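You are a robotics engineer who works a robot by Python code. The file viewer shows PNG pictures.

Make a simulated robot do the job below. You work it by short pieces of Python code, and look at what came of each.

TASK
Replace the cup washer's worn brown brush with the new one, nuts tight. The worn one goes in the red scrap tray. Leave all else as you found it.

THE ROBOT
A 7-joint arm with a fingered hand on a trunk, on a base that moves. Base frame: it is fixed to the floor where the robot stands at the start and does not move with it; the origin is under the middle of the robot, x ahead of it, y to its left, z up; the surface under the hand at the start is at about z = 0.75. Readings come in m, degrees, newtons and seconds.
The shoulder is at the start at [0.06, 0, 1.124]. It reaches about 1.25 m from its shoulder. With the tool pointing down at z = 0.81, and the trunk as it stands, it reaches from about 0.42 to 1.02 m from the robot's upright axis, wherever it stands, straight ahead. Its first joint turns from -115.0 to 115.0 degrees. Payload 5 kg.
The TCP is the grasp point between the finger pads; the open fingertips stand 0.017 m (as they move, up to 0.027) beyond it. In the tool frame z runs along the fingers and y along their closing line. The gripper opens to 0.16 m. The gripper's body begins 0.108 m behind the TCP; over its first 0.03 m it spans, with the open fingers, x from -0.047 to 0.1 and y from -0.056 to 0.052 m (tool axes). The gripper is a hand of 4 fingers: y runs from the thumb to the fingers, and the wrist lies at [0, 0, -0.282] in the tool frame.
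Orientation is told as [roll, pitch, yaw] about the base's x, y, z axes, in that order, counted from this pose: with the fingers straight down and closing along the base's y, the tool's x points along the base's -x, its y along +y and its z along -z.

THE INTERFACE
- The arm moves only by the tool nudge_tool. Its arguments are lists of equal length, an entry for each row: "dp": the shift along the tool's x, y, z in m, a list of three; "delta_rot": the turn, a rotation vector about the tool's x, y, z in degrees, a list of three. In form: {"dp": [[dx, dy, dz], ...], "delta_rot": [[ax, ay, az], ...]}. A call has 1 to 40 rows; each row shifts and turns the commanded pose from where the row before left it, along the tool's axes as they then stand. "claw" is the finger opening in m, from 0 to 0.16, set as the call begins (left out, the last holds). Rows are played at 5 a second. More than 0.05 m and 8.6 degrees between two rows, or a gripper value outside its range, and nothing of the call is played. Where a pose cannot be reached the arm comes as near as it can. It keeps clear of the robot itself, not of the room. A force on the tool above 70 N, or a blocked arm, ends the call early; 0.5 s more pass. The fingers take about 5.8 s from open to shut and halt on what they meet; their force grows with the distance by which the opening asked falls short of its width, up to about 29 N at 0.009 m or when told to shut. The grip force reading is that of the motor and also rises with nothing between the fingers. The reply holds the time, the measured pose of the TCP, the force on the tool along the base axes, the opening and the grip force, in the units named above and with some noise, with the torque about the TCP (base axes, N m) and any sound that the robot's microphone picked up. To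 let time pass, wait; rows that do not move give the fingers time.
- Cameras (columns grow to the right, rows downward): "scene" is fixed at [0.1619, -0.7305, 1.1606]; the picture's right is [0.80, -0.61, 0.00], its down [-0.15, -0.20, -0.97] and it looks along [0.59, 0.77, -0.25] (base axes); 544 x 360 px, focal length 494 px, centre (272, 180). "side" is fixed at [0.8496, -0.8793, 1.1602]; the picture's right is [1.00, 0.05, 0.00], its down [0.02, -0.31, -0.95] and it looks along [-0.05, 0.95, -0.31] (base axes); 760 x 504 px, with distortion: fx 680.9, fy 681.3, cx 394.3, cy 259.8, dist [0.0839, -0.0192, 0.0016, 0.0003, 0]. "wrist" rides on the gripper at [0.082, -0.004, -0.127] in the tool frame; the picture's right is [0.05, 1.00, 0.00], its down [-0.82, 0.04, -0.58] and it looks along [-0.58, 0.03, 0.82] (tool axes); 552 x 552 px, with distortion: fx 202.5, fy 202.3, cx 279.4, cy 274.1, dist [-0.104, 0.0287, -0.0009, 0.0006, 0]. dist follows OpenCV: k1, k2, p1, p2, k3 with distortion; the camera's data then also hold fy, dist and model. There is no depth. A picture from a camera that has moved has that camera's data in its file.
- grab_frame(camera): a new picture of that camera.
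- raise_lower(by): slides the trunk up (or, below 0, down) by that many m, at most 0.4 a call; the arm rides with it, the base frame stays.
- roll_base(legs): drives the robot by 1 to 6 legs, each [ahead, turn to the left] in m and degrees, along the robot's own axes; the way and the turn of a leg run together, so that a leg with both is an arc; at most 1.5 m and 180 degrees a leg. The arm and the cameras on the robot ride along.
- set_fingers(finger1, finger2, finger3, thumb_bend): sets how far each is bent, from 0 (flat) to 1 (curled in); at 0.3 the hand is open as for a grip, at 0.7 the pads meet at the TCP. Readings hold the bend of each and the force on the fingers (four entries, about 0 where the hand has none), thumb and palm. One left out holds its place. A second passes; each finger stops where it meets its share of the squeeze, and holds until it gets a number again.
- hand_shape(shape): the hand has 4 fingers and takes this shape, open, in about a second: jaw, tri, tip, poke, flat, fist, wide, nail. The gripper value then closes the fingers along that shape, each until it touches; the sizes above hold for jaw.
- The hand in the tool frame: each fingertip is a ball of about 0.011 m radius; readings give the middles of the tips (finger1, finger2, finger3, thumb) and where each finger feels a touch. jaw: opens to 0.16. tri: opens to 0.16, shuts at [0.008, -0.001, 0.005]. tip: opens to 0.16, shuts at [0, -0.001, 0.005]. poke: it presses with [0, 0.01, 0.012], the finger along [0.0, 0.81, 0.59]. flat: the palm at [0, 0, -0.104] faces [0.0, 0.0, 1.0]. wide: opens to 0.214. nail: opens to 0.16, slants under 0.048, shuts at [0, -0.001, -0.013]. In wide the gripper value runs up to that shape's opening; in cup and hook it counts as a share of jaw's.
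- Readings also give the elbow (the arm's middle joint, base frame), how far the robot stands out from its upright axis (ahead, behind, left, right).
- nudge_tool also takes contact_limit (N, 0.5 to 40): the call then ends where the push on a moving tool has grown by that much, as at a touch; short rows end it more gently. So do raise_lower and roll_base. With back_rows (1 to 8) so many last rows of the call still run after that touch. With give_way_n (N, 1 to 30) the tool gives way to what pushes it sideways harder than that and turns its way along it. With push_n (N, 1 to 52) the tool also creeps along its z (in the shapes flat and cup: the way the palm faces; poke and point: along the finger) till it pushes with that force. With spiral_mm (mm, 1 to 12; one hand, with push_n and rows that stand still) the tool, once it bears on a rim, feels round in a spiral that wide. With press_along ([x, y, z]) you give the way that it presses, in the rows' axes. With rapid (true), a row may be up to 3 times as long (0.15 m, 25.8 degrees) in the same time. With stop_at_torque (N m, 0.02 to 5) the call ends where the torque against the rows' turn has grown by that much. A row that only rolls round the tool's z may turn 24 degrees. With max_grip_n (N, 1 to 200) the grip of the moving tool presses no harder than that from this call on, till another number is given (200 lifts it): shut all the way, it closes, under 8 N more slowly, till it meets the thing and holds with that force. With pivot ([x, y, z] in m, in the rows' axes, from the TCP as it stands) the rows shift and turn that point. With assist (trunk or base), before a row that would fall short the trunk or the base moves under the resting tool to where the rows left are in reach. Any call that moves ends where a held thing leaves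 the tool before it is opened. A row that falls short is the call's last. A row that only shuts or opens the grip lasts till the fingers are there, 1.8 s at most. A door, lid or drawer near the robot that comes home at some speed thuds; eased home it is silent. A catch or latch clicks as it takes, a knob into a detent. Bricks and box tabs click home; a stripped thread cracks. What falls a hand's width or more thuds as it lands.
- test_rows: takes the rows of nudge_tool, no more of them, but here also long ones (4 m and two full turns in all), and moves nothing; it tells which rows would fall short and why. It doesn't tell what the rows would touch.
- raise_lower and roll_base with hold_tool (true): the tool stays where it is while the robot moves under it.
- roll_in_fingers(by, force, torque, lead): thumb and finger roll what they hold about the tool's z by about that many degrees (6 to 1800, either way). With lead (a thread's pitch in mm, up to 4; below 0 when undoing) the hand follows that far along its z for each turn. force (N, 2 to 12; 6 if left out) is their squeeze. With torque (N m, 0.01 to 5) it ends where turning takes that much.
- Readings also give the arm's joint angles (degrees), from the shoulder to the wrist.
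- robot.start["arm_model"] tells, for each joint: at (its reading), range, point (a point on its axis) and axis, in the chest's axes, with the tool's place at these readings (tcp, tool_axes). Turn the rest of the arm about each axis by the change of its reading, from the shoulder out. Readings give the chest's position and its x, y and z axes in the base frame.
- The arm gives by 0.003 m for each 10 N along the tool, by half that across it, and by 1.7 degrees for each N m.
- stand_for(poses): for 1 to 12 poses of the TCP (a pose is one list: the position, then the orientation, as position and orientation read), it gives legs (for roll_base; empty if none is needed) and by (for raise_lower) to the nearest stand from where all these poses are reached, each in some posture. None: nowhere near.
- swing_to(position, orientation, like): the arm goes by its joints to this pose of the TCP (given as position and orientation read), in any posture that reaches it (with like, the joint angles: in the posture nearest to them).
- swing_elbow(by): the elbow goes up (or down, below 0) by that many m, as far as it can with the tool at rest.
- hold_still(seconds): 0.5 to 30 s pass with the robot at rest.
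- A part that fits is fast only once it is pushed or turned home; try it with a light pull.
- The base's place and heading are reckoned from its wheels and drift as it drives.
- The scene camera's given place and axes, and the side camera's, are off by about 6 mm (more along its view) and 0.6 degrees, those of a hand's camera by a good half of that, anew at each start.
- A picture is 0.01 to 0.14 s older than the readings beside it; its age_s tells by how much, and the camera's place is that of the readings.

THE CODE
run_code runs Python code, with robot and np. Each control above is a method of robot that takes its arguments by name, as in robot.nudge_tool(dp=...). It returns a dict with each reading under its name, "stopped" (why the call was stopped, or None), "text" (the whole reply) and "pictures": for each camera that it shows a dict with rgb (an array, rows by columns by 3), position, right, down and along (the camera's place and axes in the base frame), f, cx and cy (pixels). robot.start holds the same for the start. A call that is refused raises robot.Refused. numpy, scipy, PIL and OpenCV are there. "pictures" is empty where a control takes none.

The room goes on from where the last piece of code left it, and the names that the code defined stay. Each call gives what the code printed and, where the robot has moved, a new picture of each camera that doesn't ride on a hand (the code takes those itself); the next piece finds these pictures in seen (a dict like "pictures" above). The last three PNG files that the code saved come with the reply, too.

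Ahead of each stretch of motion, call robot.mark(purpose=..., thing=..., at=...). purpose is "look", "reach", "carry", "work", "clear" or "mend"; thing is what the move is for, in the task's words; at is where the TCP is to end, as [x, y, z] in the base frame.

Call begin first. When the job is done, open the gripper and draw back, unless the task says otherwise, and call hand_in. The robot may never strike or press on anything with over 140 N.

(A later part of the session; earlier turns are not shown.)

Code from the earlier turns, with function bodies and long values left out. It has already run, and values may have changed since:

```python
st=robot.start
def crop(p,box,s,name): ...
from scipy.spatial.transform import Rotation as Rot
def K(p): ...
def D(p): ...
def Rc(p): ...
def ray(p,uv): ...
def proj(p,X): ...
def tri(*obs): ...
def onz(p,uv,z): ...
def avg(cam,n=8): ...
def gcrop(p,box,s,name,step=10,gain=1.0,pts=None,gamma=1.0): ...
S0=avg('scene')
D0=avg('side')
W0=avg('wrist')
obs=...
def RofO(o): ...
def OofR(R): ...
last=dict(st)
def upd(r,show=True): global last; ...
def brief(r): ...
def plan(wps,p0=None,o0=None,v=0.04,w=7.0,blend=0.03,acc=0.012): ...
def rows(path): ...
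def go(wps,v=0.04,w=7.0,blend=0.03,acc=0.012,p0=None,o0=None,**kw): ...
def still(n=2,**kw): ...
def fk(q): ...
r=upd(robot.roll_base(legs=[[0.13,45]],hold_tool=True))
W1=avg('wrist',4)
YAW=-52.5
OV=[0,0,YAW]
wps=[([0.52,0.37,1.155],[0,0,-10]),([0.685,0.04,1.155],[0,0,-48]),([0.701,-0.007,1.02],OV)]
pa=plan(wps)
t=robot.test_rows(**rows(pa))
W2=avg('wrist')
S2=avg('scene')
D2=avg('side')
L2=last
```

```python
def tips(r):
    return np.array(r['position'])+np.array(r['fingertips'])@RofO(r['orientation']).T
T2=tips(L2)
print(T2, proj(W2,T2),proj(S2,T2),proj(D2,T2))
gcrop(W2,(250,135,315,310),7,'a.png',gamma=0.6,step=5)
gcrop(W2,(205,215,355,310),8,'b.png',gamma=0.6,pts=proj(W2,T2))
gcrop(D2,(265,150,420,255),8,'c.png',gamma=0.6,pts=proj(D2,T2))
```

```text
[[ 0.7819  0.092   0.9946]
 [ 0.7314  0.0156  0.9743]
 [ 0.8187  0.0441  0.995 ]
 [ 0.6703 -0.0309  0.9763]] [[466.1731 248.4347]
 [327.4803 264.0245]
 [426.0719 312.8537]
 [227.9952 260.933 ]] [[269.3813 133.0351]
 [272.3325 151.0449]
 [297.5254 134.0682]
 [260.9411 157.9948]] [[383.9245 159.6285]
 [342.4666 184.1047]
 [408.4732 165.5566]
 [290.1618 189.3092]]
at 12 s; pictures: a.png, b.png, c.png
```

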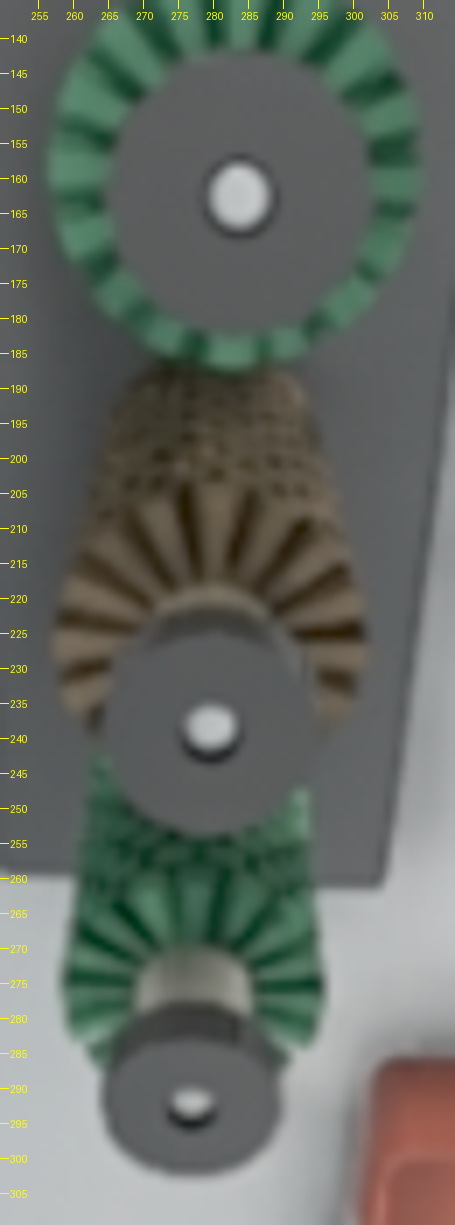

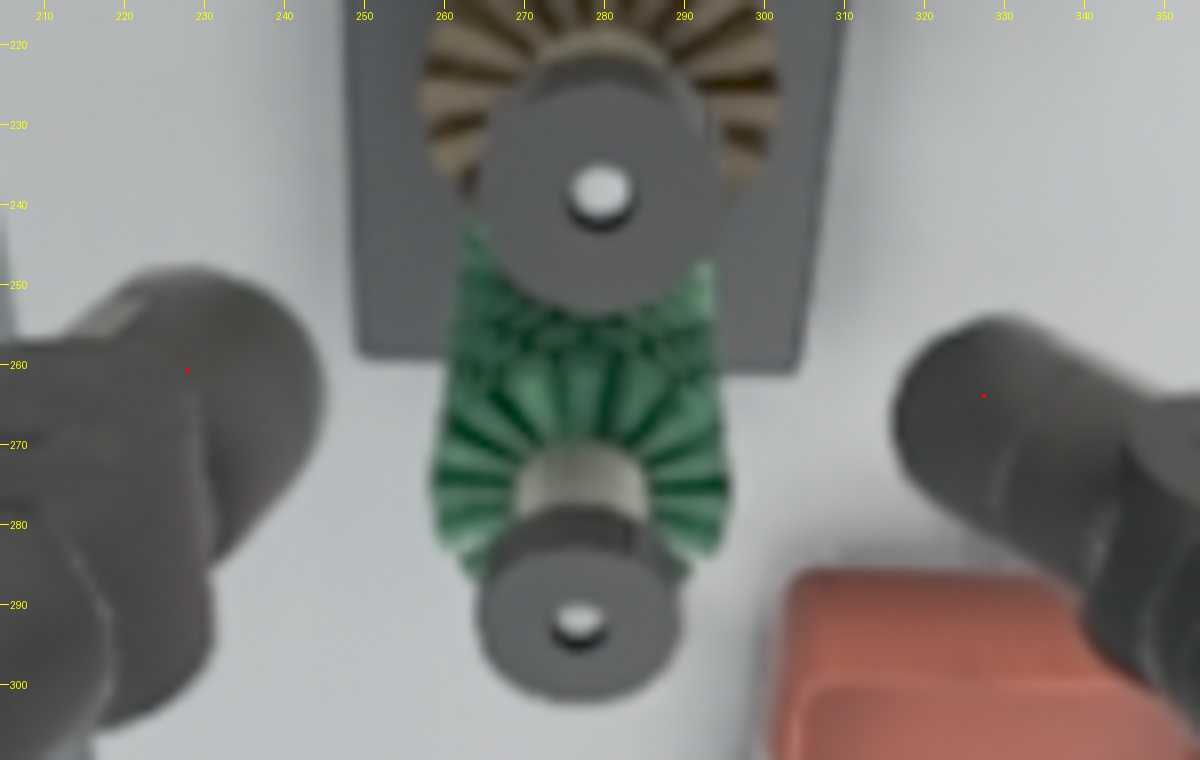

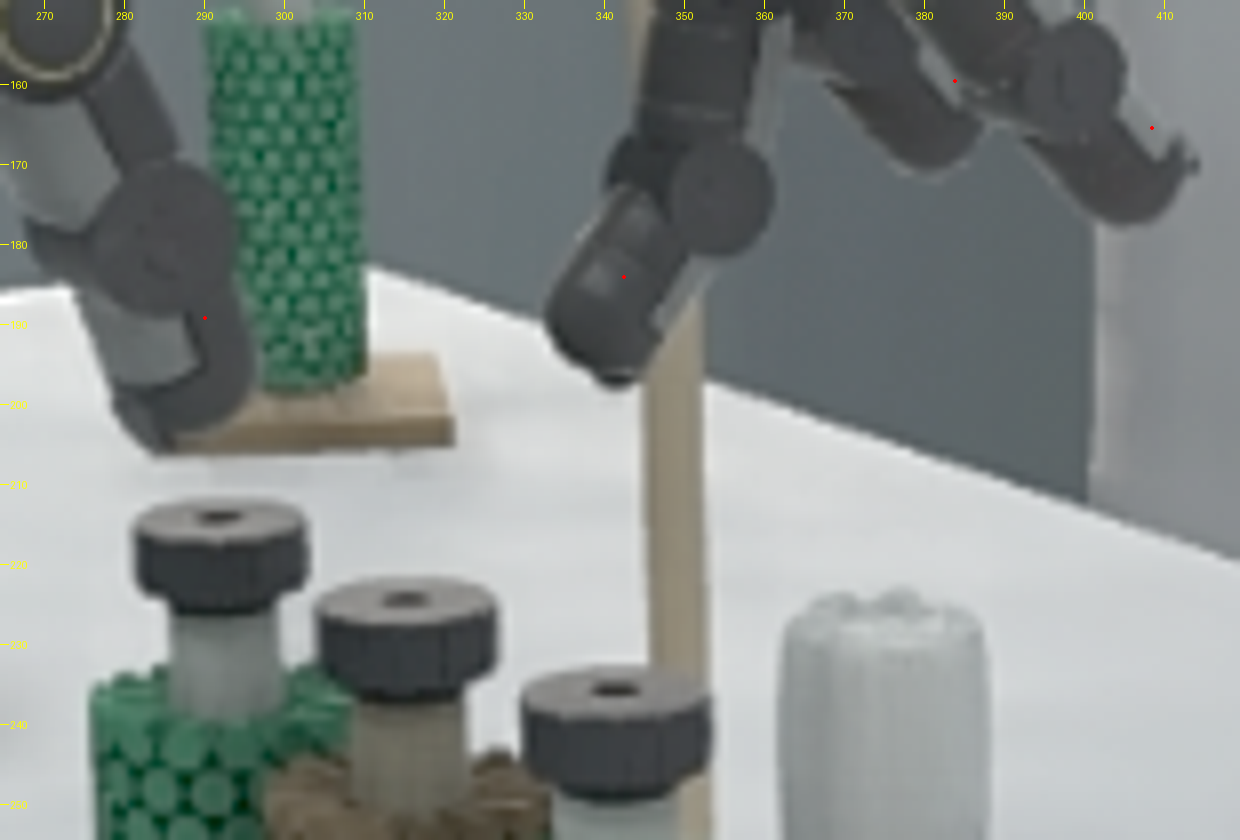

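```python
from scipy.optimize import least_squares
def adj(p,x):
    q=dict(p);R=Rc(p); U,_,Vt=np.linalg.svd(R);R=U@Vt
    q['position']=np.array(p['position'])+R@x[:3]; R=R@Rot.from_rotvec(x[3:6]).as_matrix()
    q['right'],q['down'],q['along']=R.T; return q
W0n=dict(W0); 
for k in('position','right','down','along'): W0n[k]=W1[k]
wv={'W':W0n,'W2':W2}
obs['n1']['W2']=(283.6,162.5);obs['n2']['W2']=(279.5,239.2);obs['n3']['W2']=(276.8,292.7)
obs['wb1']['W2']=(244.0,108.8);obs['wb2']['W2']=(249.0,259.3);obs['wb3']['W2']=(304.5,261.4)
obs['rb2']['W2']=(217.0,59.5)
T1=tips(r)
known=[('S',T1[0],(49.5,113.8),.7),('S',T1[1],(62.8,113.3),.7),('S',T1[2],(76.5,112.5),.7),('S',T1[3],(87.3,120.8),.7),
('D',T1[1],(246.8,112.5),.7),('D',T1[2],(261.5,112.5),.7),('D',T1[3],(219.5,121.5),.7),
('D',T2[0],(380.8,164.2),.5),('D',T2[1],(339.6,189.2),.5),('D',T2[2],(405.3,170.3),.5),('D',T2[3],(287.6,194.6),.5),
('S',T2[1],(270.3,154.6),.5),('S',T2[2],(295.1,137.6),.5),('S',T2[3],(258.4,161.8),.5),
('W2',T2[1],(328.4,266.5),.8),('W2',T2[3],(229.7,263.2),.8)]
def BA(skip=('rodL','rodR','postLbot')):
    global xS,xD,xW,PT
    names=[k for k in obs if k not in skip]; vs=list(wv)
    base=dict(S=S0,D=D0,**wv)
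    X0=[tri(*[(base[c],uv) for c,uv in obs[k].items()])[0] for k in names]
    nv=len(vs)
    def f(x,rep=False):
        C={'S':adj(S0,x[:6]),'D':adj(D0,x[6:12])}
        for i,v in enumerate(vs): C[v]=adj(adj(wv[v],x[12:18]),x[18+6*i:24+6*i])
        res=[x[:3]/.01,x[3:6]/.015,x[6:9]/.015,x[9:12]/.015,x[12:15]/.0025,x[15:18]/.005]
        for i in range(nv): res+=[x[18+6*i:21+6*i]/.0005,x[21+6*i:24+6*i]/.0015]
        P=x[18+6*nv:].reshape(-1,3)
        for k,X in zip(names,P):
            for c,uv in obs[k].items():
                e=proj(C[c],X)[0]-uv; res.append(e/(.3 if k[0]=='n' else .6))
                if rep and np.abs(e).max()>.7: print(k,c,e)
        for c,X,uv,s in known:
            e=proj(C[c],X)[0]-uv;res.append(e/s)
            if rep and np.abs(e).max()>.7: print('known',c,uv,e)
        return np.concatenate(res)
    s=least_squares(f,np.r_[np.zeros(18+6*nv),np.ravel(X0)],loss='soft_l1',x_scale=0.005); x=s.x; f(x,True)
    xS,xD,xW=x[:6],x[6:12],x[12:18]; PT=dict(zip(names,x[18+6*nv:].reshape(-1,3)))
    print('cost',s.cost,xS,xD,xW)
    for k,v in PT.items(): print(k,v)
BA()
```

```text
rb2 W [-0.1025  0.7351]
known W2 (328.4, 266.5) [-1.1654 -0.2185]
cost 10.808045668853712 [-0.0039 -0.0002  0.0052  0.0073  0.0086 -0.0013] [-0.0093 -0.0043 -0.0031  0.0019  0.014   0.0046] [ 0.0001 -0.0014 -0.0038  0.0023 -0.0058 -0.0014]
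n1 [0.6592 0.0467 0.9311]
n2 [ 0.7002 -0.0067  0.931 ]
n3 [ 0.7412 -0.06    0.9309]
new [0.5215 0.8956 0.9018]
bd1 [0.4838 0.8358 0.7612]
bd2 [0.5793 0.8598 0.7609]
bd3 [0.4639 0.9329 0.7616]
postLtop [0.5179 0.1432 1.0952]
postRtop [0.7128 0.2784 1.0956]
rb1 [0.4838 0.1274 0.7609]
rb2 [0.5265 0.074  0.7615]
wb1 [0.5858 0.0539 0.7745]
wb2 [ 0.7292 -0.1334  0.7749]
wb3 [ 0.814  -0.068   0.7736]
lab1 [ 0.895  -0.1634  0.7923]
lab2 [ 0.962  -0.2511  0.7927]
lab3 [ 0.9618 -0.2511  0.7628]
lab4 [ 0.8954 -0.1636  0.7617]
at 12 s; pictures: none, as the robot has not moved
```

```python
cS=lambda p:adj(p,xS); cD=lambda p:adj(p,xD); cW=lambda p:adj(p,xW)
def circ(c,r,z=None,n=28):
    a=np.linspace(0,2*np.pi,n,endpoint=False); return np.c_[c[0]+r*np.cos(a),c[1]+r*np.sin(a),np.full(n,c[2] if z is None else z)]
N2=PT['n2'];N3=PT['n3'];N1=PT['n1']
M=np.vstack([circ(N3,.015),circ(N3,.015,.919),circ(N3,.010,.915),circ(N3,.024,.897),circ(N3,.024,.775),circ(N2,.015),circ(N1,.015),circ(N1,.004),circ(N1,.024,.897)])
gcrop(D2,(300,215,370,275),16,'a.png',gamma=0.6,pts=proj(cD(D2),M))
gcrop(D2,(290,320,380,370),12,'b.png',gamma=0.6,pts=proj(cD(D2),M))
gcrop(W2,(240,120,320,260),8,'c.png',gamma=0.6,pts=proj(cW(W2),M))
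```

```text
at 12 s; pictures: a.png, b.png, c.png
```

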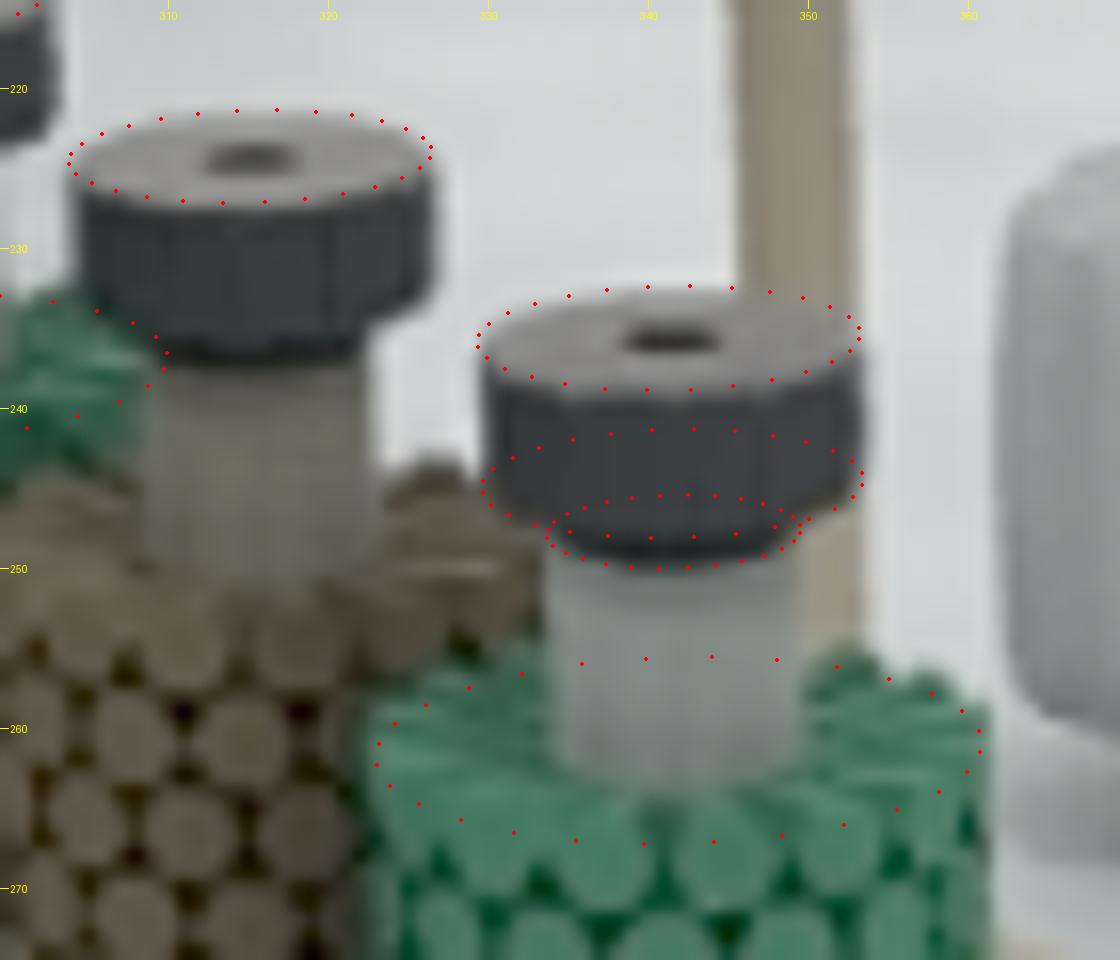

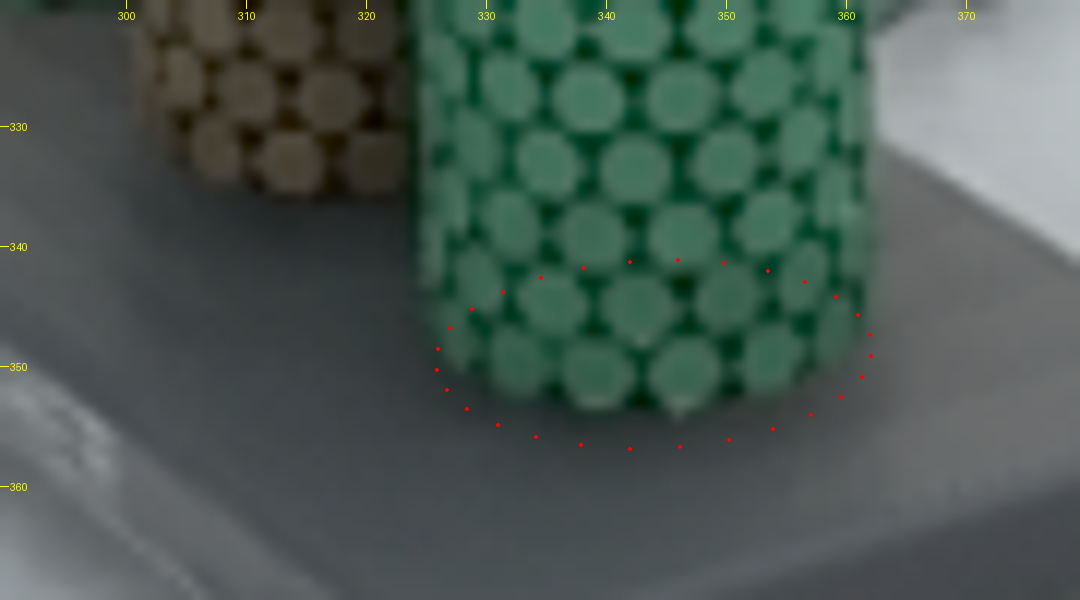

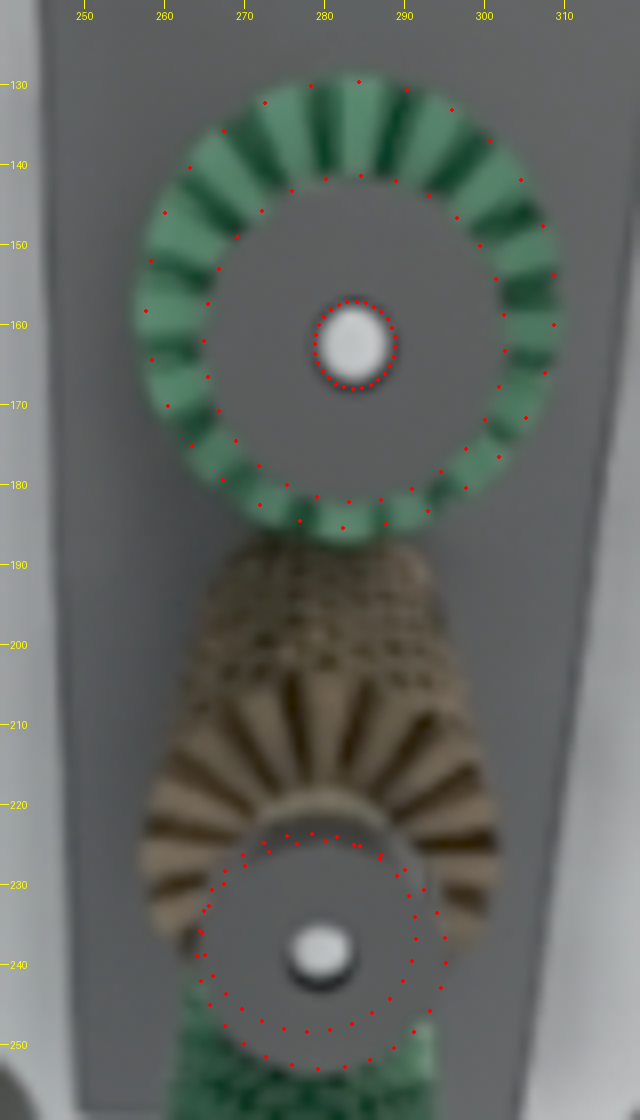

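```python
robot.mark(purpose='reach',thing="nut of the worn brown brush",at=[0.7002,-0.0067,0.9315])
go([([0.7003,-0.0066,0.9315],OV)],v=0.015,acc=0.006,claw=0.042,contact_limit=6)
W3=avg('wrist');S3=avg('scene');D3=avg('side');L3=last
M=np.vstack([circ(N2,.015),circ(N1,.015),circ(N3,.015),tips(L3)])
gcrop(W3,(205,140,355,340),6,'a.png',gamma=0.6,pts=proj(cW(W3),M))
gcrop(D3,(265,170,375,270),10,'b.png',gamma=0.6,pts=proj(cD(D3),tips(L3)))
gcrop(S3,(225,140,315,215),12,'c.png',gamma=0.6,pts=proj(cS(S3),tips(L3)))
```

```text
{'stopped': None, 'time': 15.2, 'position': [0.7004, -0.005, 0.9331], 'orientation': [-0.3, -0.3, -52.7], 'force': [0.4, 0.3, 0.3], 'torque': [-0.03, -0.02, -0.02], 'width': 0.0414, 'gripper_force': 0.1, 'finger forces': [0.1, 0.0, 0.0, 0.1, 0.0, 0.0], 'joint angles': [45.4, 24.2, -10.1, 120.3, 6.3, 35.9, -53.0]}
  | fingertips: [[0.03, 0.1247, -0.0148], [0.0, 0.0312, 0.0066], [-0.0295, 0.1246, -0.0152], [0.0003, -0.0344, 0.0031]]
  | joints allow a turn about the tool's z of: [280.0, -170.0]
at 15 s; pictures: scene, side, a.png, b.png, c.png
```

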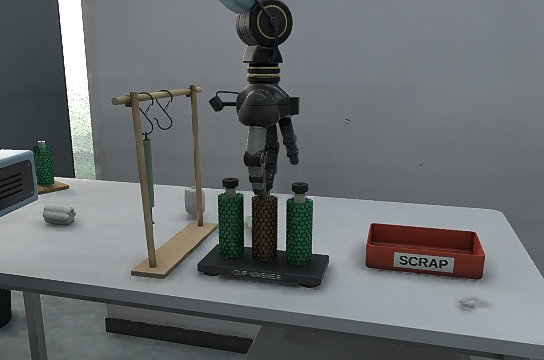

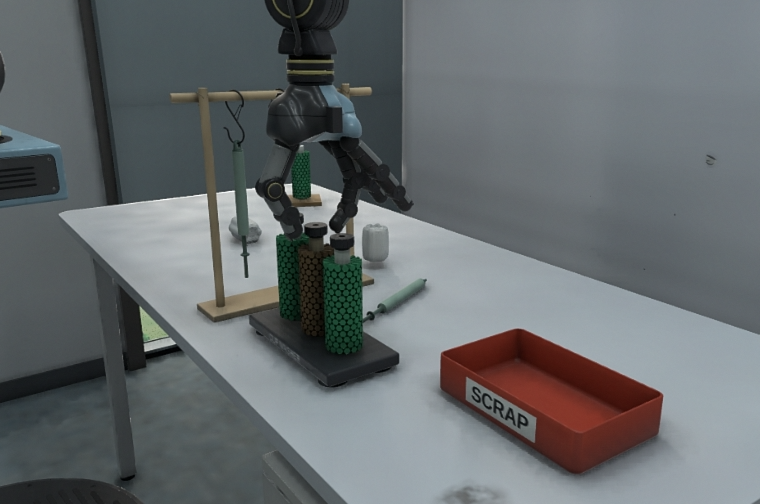

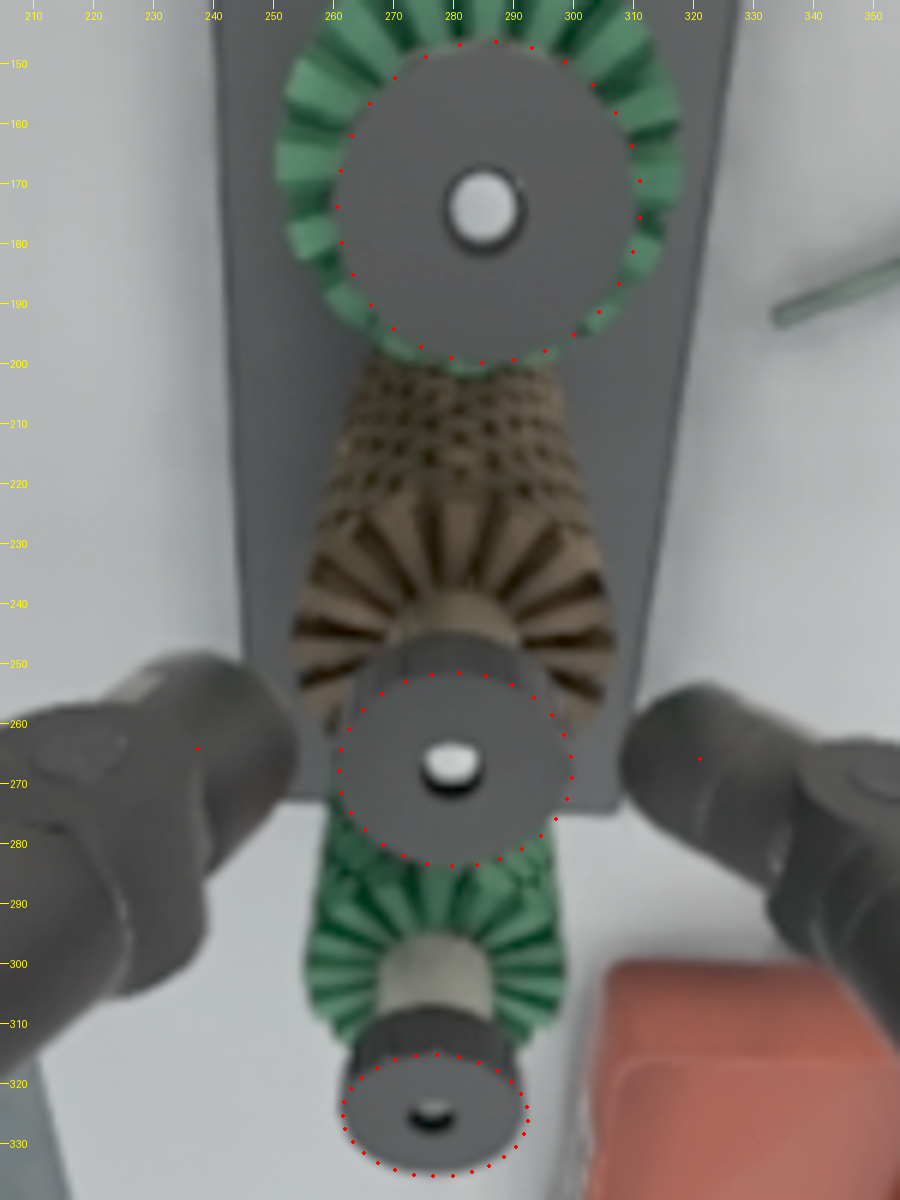

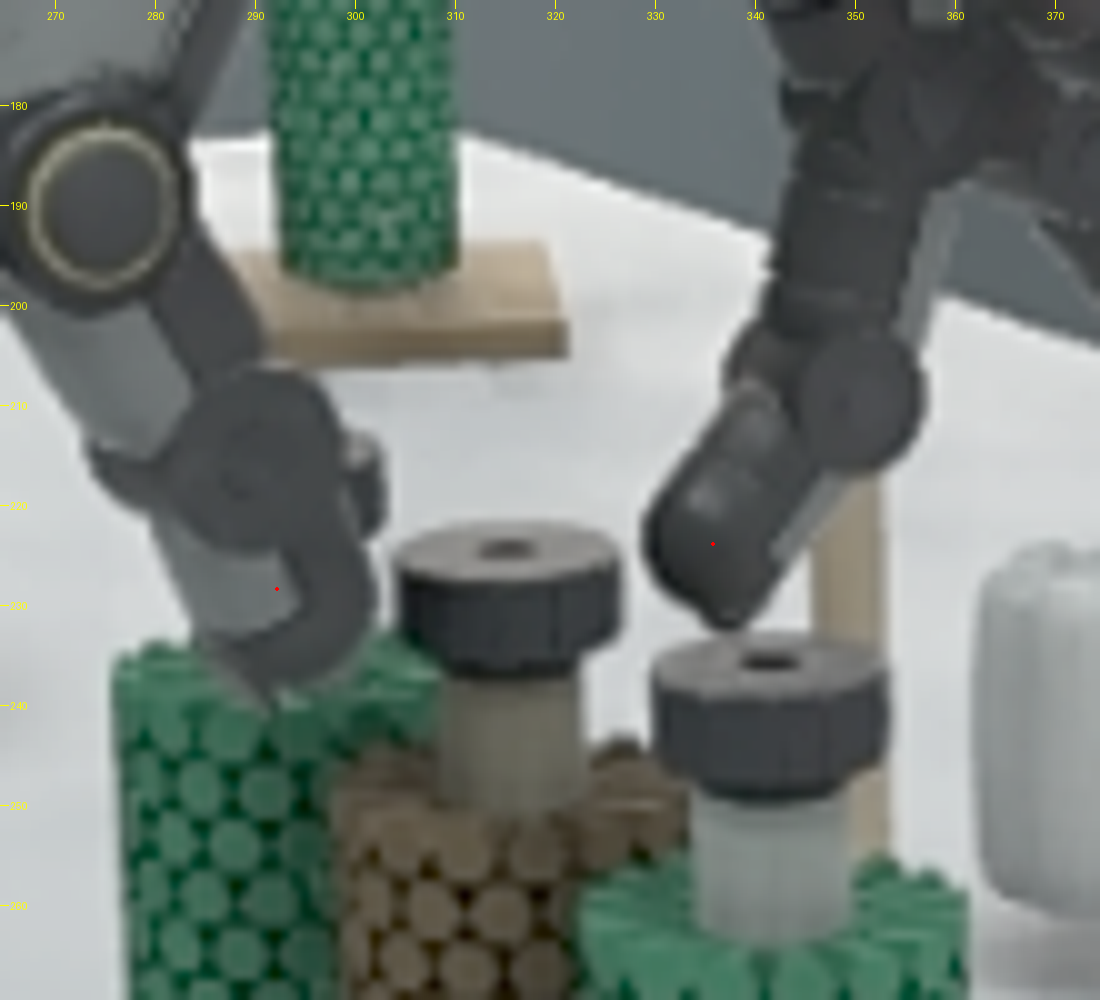

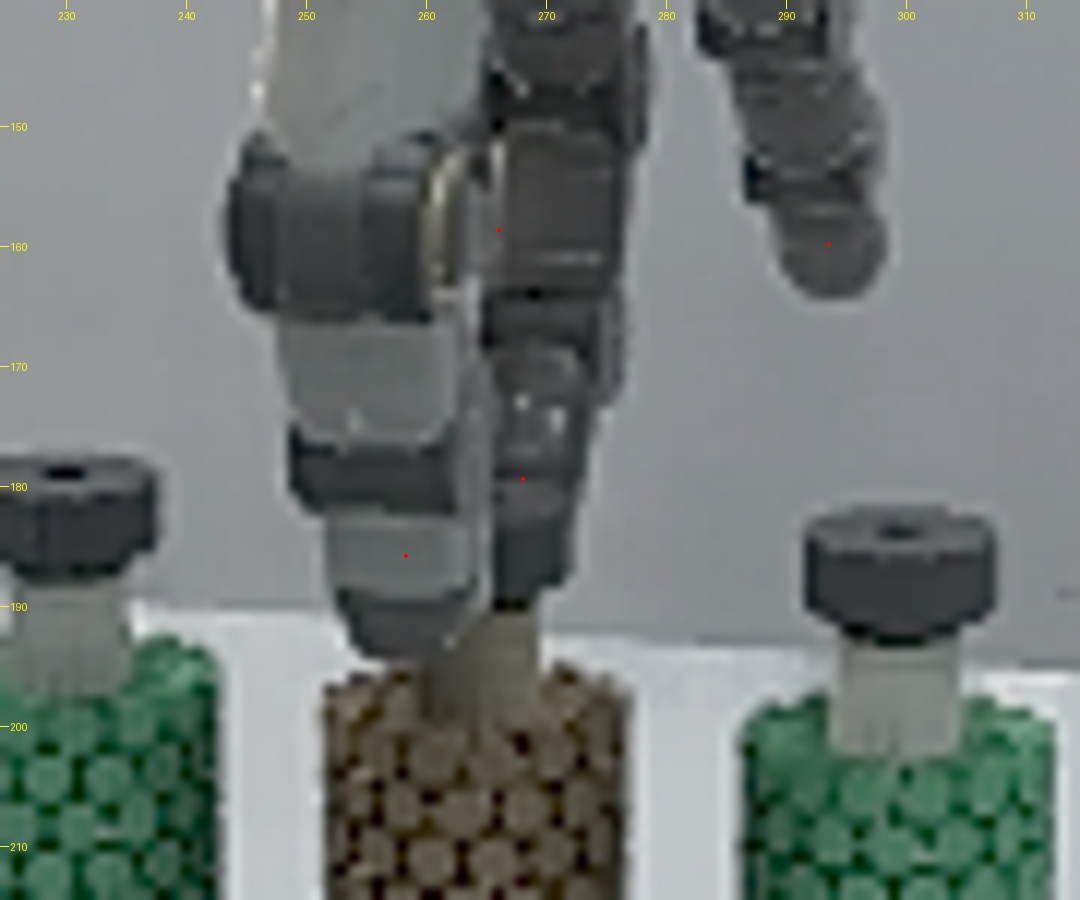

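```python
# hand-eye as reported, from the start readings
Rt=RofO(L2['orientation']); 
cands=[]
for L,Wp in((st,W0),(r,W1),(L2,W2),(L3,W3)):
    Rt=RofO(L['orientation']); cands.append((Rt.T@(Wp['position']-L['position']),Rt.T@Rc(Wp))); print(cands[-1][0],Rot.from_matrix(cands[-1][1]).as_rotvec(degrees=True))
tc=np.mean([c[0] for c in cands[:3]],0); Rtc=Rot.from_matrix([c[1] for c in cands[:3]]).mean().as_matrix()
def poseW(Wp):
    R=Rot.from_matrix(Rc(Wp)).as_matrix()@Rtc.T; return Wp['position']-R@tc,OofR(R)
def now(n=4): return poseW(avg('wrist',n))
print(poseW(W3),now())
wv['W3']=W3
obs['n1']['W3']=(285.3,174.6);obs['n2']['W3']=(279.8,267.7);obs['n3']['W3']=(276.4,325.4)
obs['wb3']['W3']=(307.8,275.2)
BA()
```

```text
[ 0.084  -0.0047 -0.1253] [-28.1252 -26.6698  83.9311]
[ 0.081  -0.0044 -0.1269] [-28.265  -26.6232  83.957 ]
[ 0.0827 -0.0046 -0.1266] [-28.1431 -26.8139  84.0948]
[ 0.0819 -0.0055 -0.1259] [-28.1409 -26.7073  83.9927]
(array([ 0.6999, -0.0061,  0.9327]), array([ -0.3274,  -0.2805, -52.7031])) (array([ 0.6999, -0.0061,  0.9327]), array([ -0.3274,  -0.2805, -52.7031]))
rb2 W [-0.0951  0.7498]
known W2 (328.4, 266.5) [-1.2603 -0.2406]
cost 11.933911322105546 [-0.0038 -0.0002  0.0052  0.0073  0.0085 -0.0011] [-0.0095 -0.0042 -0.0032  0.0021  0.0143  0.0045] [ 0.0004 -0.0012 -0.0041  0.0023 -0.0055 -0.0013]
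n1 [0.6593 0.0467 0.9311]
n2 [ 0.7001 -0.0066  0.9309]
n3 [ 0.7412 -0.0601  0.9309]
new [0.5216 0.8963 0.9017]
bd1 [0.4838 0.8367 0.761 ]
bd2 [0.5794 0.8607 0.7608]
bd3 [0.464  0.934  0.7615]
postLtop [0.5179 0.1432 1.0952]
postRtop [0.7128 0.2784 1.0957]
rb1 [0.4837 0.1276 0.7608]
rb2 [0.5264 0.0741 0.7615]
wb1 [0.5857 0.054  0.7744]
wb2 [ 0.7292 -0.1334  0.7748]
wb3 [ 0.8141 -0.0678  0.7734]
lab1 [ 0.8951 -0.1634  0.7922]
lab2 [ 0.962  -0.251   0.7926]
lab3 [ 0.9618 -0.251   0.7626]
lab4 [ 0.8955 -0.1635  0.7616]
at 15 s; pictures: none, as the robot has not moved
```

```python
robot.mark(purpose='work',thing="nut of the worn brown brush",at=[0.700,-0.0066,0.945])
p,o=now(1)
go([([0.6999,-0.0066,0.9311],[-0.05,-0.05,-52.6])],p0=p,o0=o,claw=0.034)
r4=upd(robot.roll_in_fingers(by=-360,force=10,lead=-2))
def shot(n=6):
    return avg('wrist',n),avg('scene',n),avg('side',n)
W4,S4,D4=shot();L4=last;print(poseW(W4))
def nutviews(W,S,Dd,M=None):
    gcrop(W,(205,200,355,340),7,'a.png',gamma=0.6,pts=None if M is None else proj(cW(W),M))
    gcrop(Dd,(275,185,360,260),13,'b.png',gamma=0.6,step=5,pts=None if M is None else proj(cD(Dd),M))
    gcrop(S,(235,150,300,205),16,'c.png',gamma=0.6,step=5,pts=None if M is None else proj(cS(S),M))
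nutviews(W4,S4,D4)
```

```text
{'stopped': None, 'time': 15.8, 'position': [0.7007, -0.0046, 0.93], 'orientation': [0.2, -0.2, -52.1], 'force': [-0.9, 0.8, 0.4], 'torque': [-0.02, -0.01, 0.0], 'width': 0.0365, 'gripper_force': 1.4, 'finger forces': [0.1, 0.0, 0.1, 0.0, 0.0, 0.0], 'joint angles': [46.1, 24.4, -9.6, 120.4, 6.8, 35.5, -54.2]}
  | fingertips: [[0.03, 0.1203, -0.0122], [-0.0004, 0.0265, 0.0044], [-0.0302, 0.1216, -0.0123], [-0.0005, -0.0303, 0.0043]]
  | joints allow a turn about the tool's z of: [280.0, -170.0]
time: 49.9
position: [0.7003, -0.0075, 0.9308]
orientation: [0.5, -0.4, -52.7]
force: [-0.1, -0.3, -0.4]
mean force: [-0.17, 0.15, -0.03]
torque: [-0.03, -0.01, 0.0]
width: 0.0365
gripper_force: 0.2
shape: tip
bend: [0.03, 0.6, 0.05, 0.61]
finger forces: [0.0, 0.1, 0.0, 0.1, 0.0, 0.1]
fingertips: [[0.03, 0.1203, -0.0122], [0.0001, 0.0301, 0.0066], [-0.03, 0.1204, -0.0096], [0.001, -0.0316, 0.0037]]
joint angles: [54.1, 23.9, -0.4, 120.6, 0.4, 34.9, -48.1]
elbow: [0.3991, 0.0477, 1.561]
trunk travel left (down, up): [-0.479, 0.511]
robot x, y, heading: [0.1193, 0.0487, 44.3]
stands out: [0.519, 0.31, 0.35, 0.512]
chest position: [0.119, 0.0484, 1.1229]
chest axes: [[0.7172, 0.6969, 0.0], [-0.6969, 0.7172, 0.0001], [0.0001, 0.0, 1.0]]
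fingers rolled: -360.0
strokes: 4
(array([ 0.7008, -0.008 ,  0.9309]), array([  0.3866,  -0.4086, -52.5225]))
at 50 s; pictures: scene, side, a.png, b.png, c.png
```

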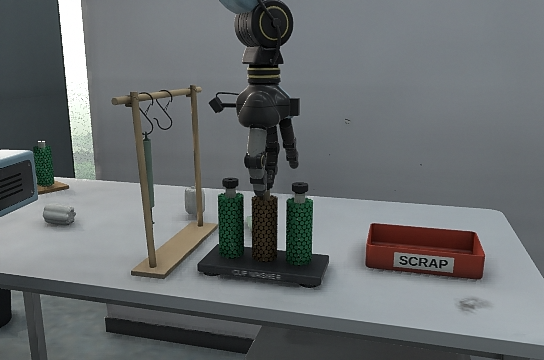

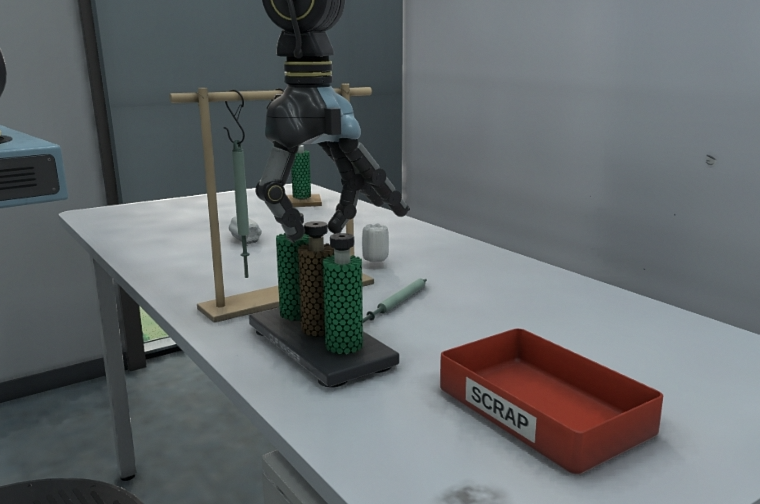

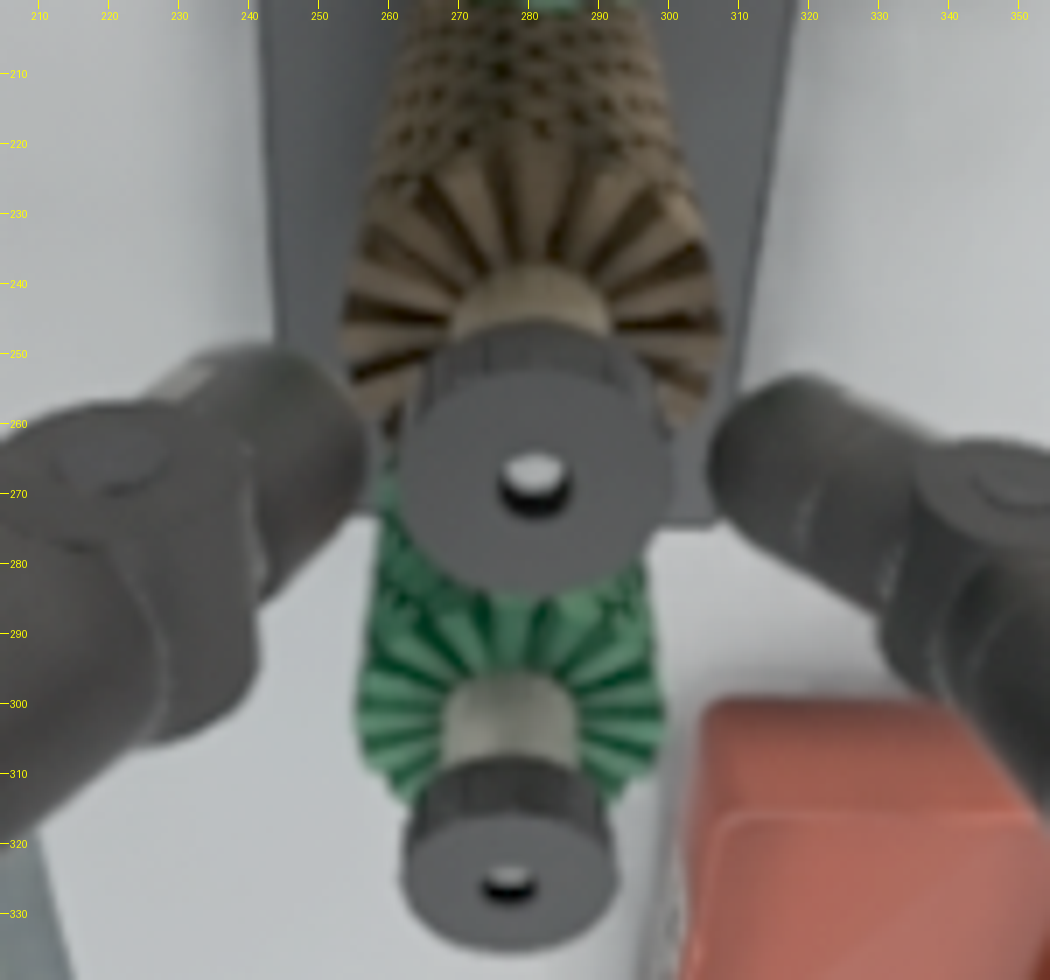

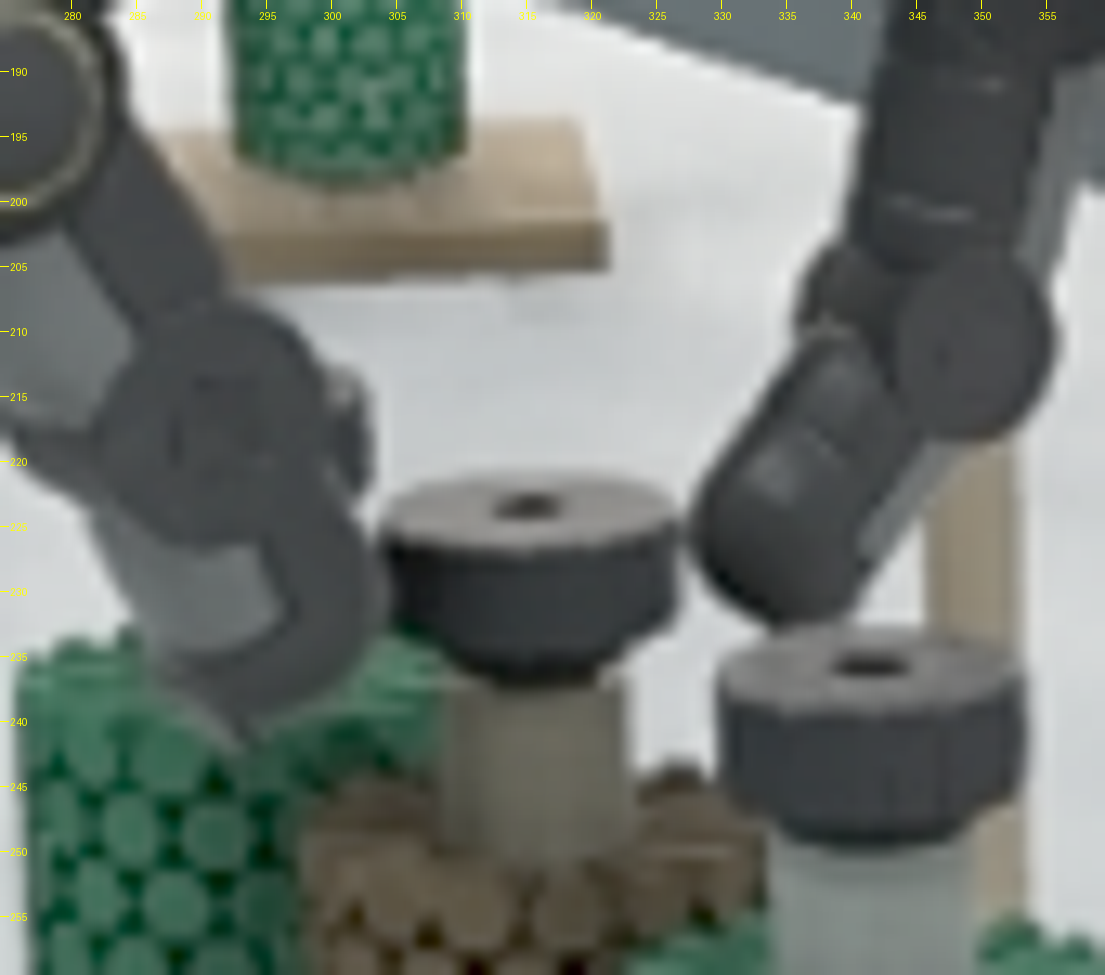

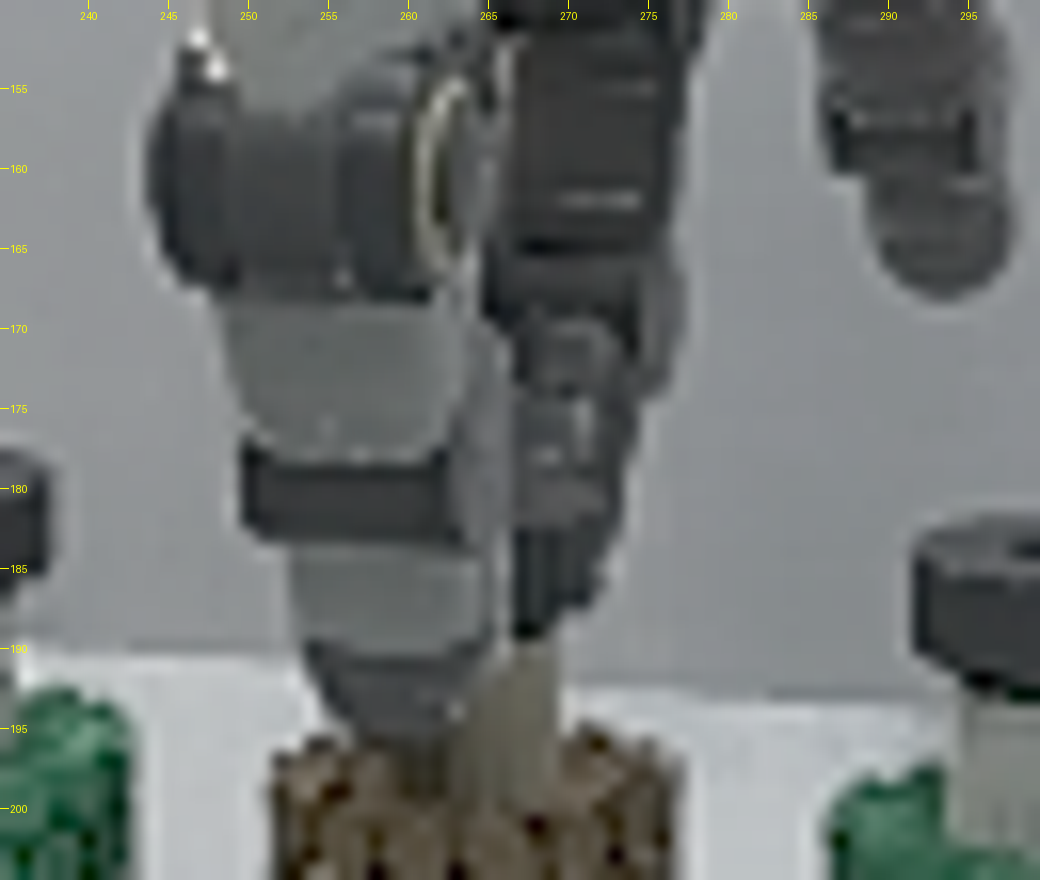

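```python
from scipy.ndimage import map_coordinates, gaussian_filter
def gray(p): return p['rgb'].astype(float).mean(2)
def shift(A,B,box,g=(0,0),mask=None):
    """subpixel shift of the patch box of A in B"""
    a=gaussian_filter(gray(A),.6);b=gaussian_filter(gray(B),.6); yy,xx=np.mgrid[box[1]:box[3],box[0]:box[2]]
    t=a[yy,xx]
    def f(x):
        e=map_coordinates(b,[yy+x[1],xx+x[0]],order=3)*x[2]+x[3]-t
        return e.ravel() if mask is None else e[mask]
    s=least_squares(f,[g[0],g[1],1,0],loss='soft_l1',f_scale=3,diff_step=None); return s.x[:2],round(float(np.std(s.fun)),2)
J=np.array([proj(cD(D0),N2+e*.001)[0]-proj(cD(D0),N2)[0] for e in np.eye(3)]).T; print(J)
print('nut',shift(D2,D4,(307,219,324,232),(0,-1)))
print('n3',shift(D2,D4,(333,234,352,252)))
print('base',shift(D2,D4,(310,360,400,390)))
print('brown',shift(D2,D4,(303,260,320,330)))
```

```text
[[ 0.7476  0.1122 -0.0272]
 [ 0.0081 -0.1928 -0.7264]]
nut (array([ 0.1825, -0.8729]), 3.55)
n3 (array([-0.175 , -0.0746]), 4.35)
base (array([-0.0294,  0.0306]), 0.68)
brown (array([ 0.0807, -0.0002]), 1.24)
at 50 s; pictures: none, as the robot has not moved
```

```python
r5=upd(robot.roll_in_fingers(by=-1800,force=8,lead=-1.4))
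W5,S5,D5=shot();L5=last;print(poseW(W5))
nutviews(W5,S5,D5)
print('nut',shift(D2,D5,(307,219,324,232),(0,-5)))
```

```text
time: 124.2
position: [0.6993, -0.0083, 0.9335]
orientation: [0.4, -0.3, 98.0]
force: [-0.3, -0.1, -0.6]
mean force: [-0.11, 0.28, 0.04]
torque: [0.0, 0.02, 0.0]
width: 0.0307
gripper_force: 0.1
shape: tip
bend: [0.04, 0.62, 0.05, 0.62]
finger forces: [0.1, 0.0, 0.0, 0.0, 0.1, 0.1]
fingertips: [[0.0303, 0.1227, -0.013], [0.0005, 0.0274, 0.0073], [-0.03, 0.1204, -0.0096], [-0.0003, -0.029, 0.0056]]
joint angles: [88.1, 29.8, 40.8, 120.0, -29.4, 40.7, -171.9]
elbow: [0.3778, -0.0818, 1.5392]
trunk travel left (down, up): [-0.479, 0.511]
robot x, y, heading: [0.1193, 0.0487, 44.3]
stands out: [0.453, 0.31, 0.35, 0.541]
chest position: [0.1189, 0.0473, 1.1251]
chest axes: [[0.7172, 0.6969, 0.0], [-0.6969, 0.7172, 0.0001], [0.0001, -0.0001, 1.0]]
fingers rolled: -1050.0
strokes: 7
(array([ 0.7003, -0.0071,  0.9345]), array([ 0.1818, -0.3526, 97.9079]))
nut (array([-0.239 , -3.4654]), 3.67)
at 124 s; pictures: scene, side, a.png, b.png, c.png
```

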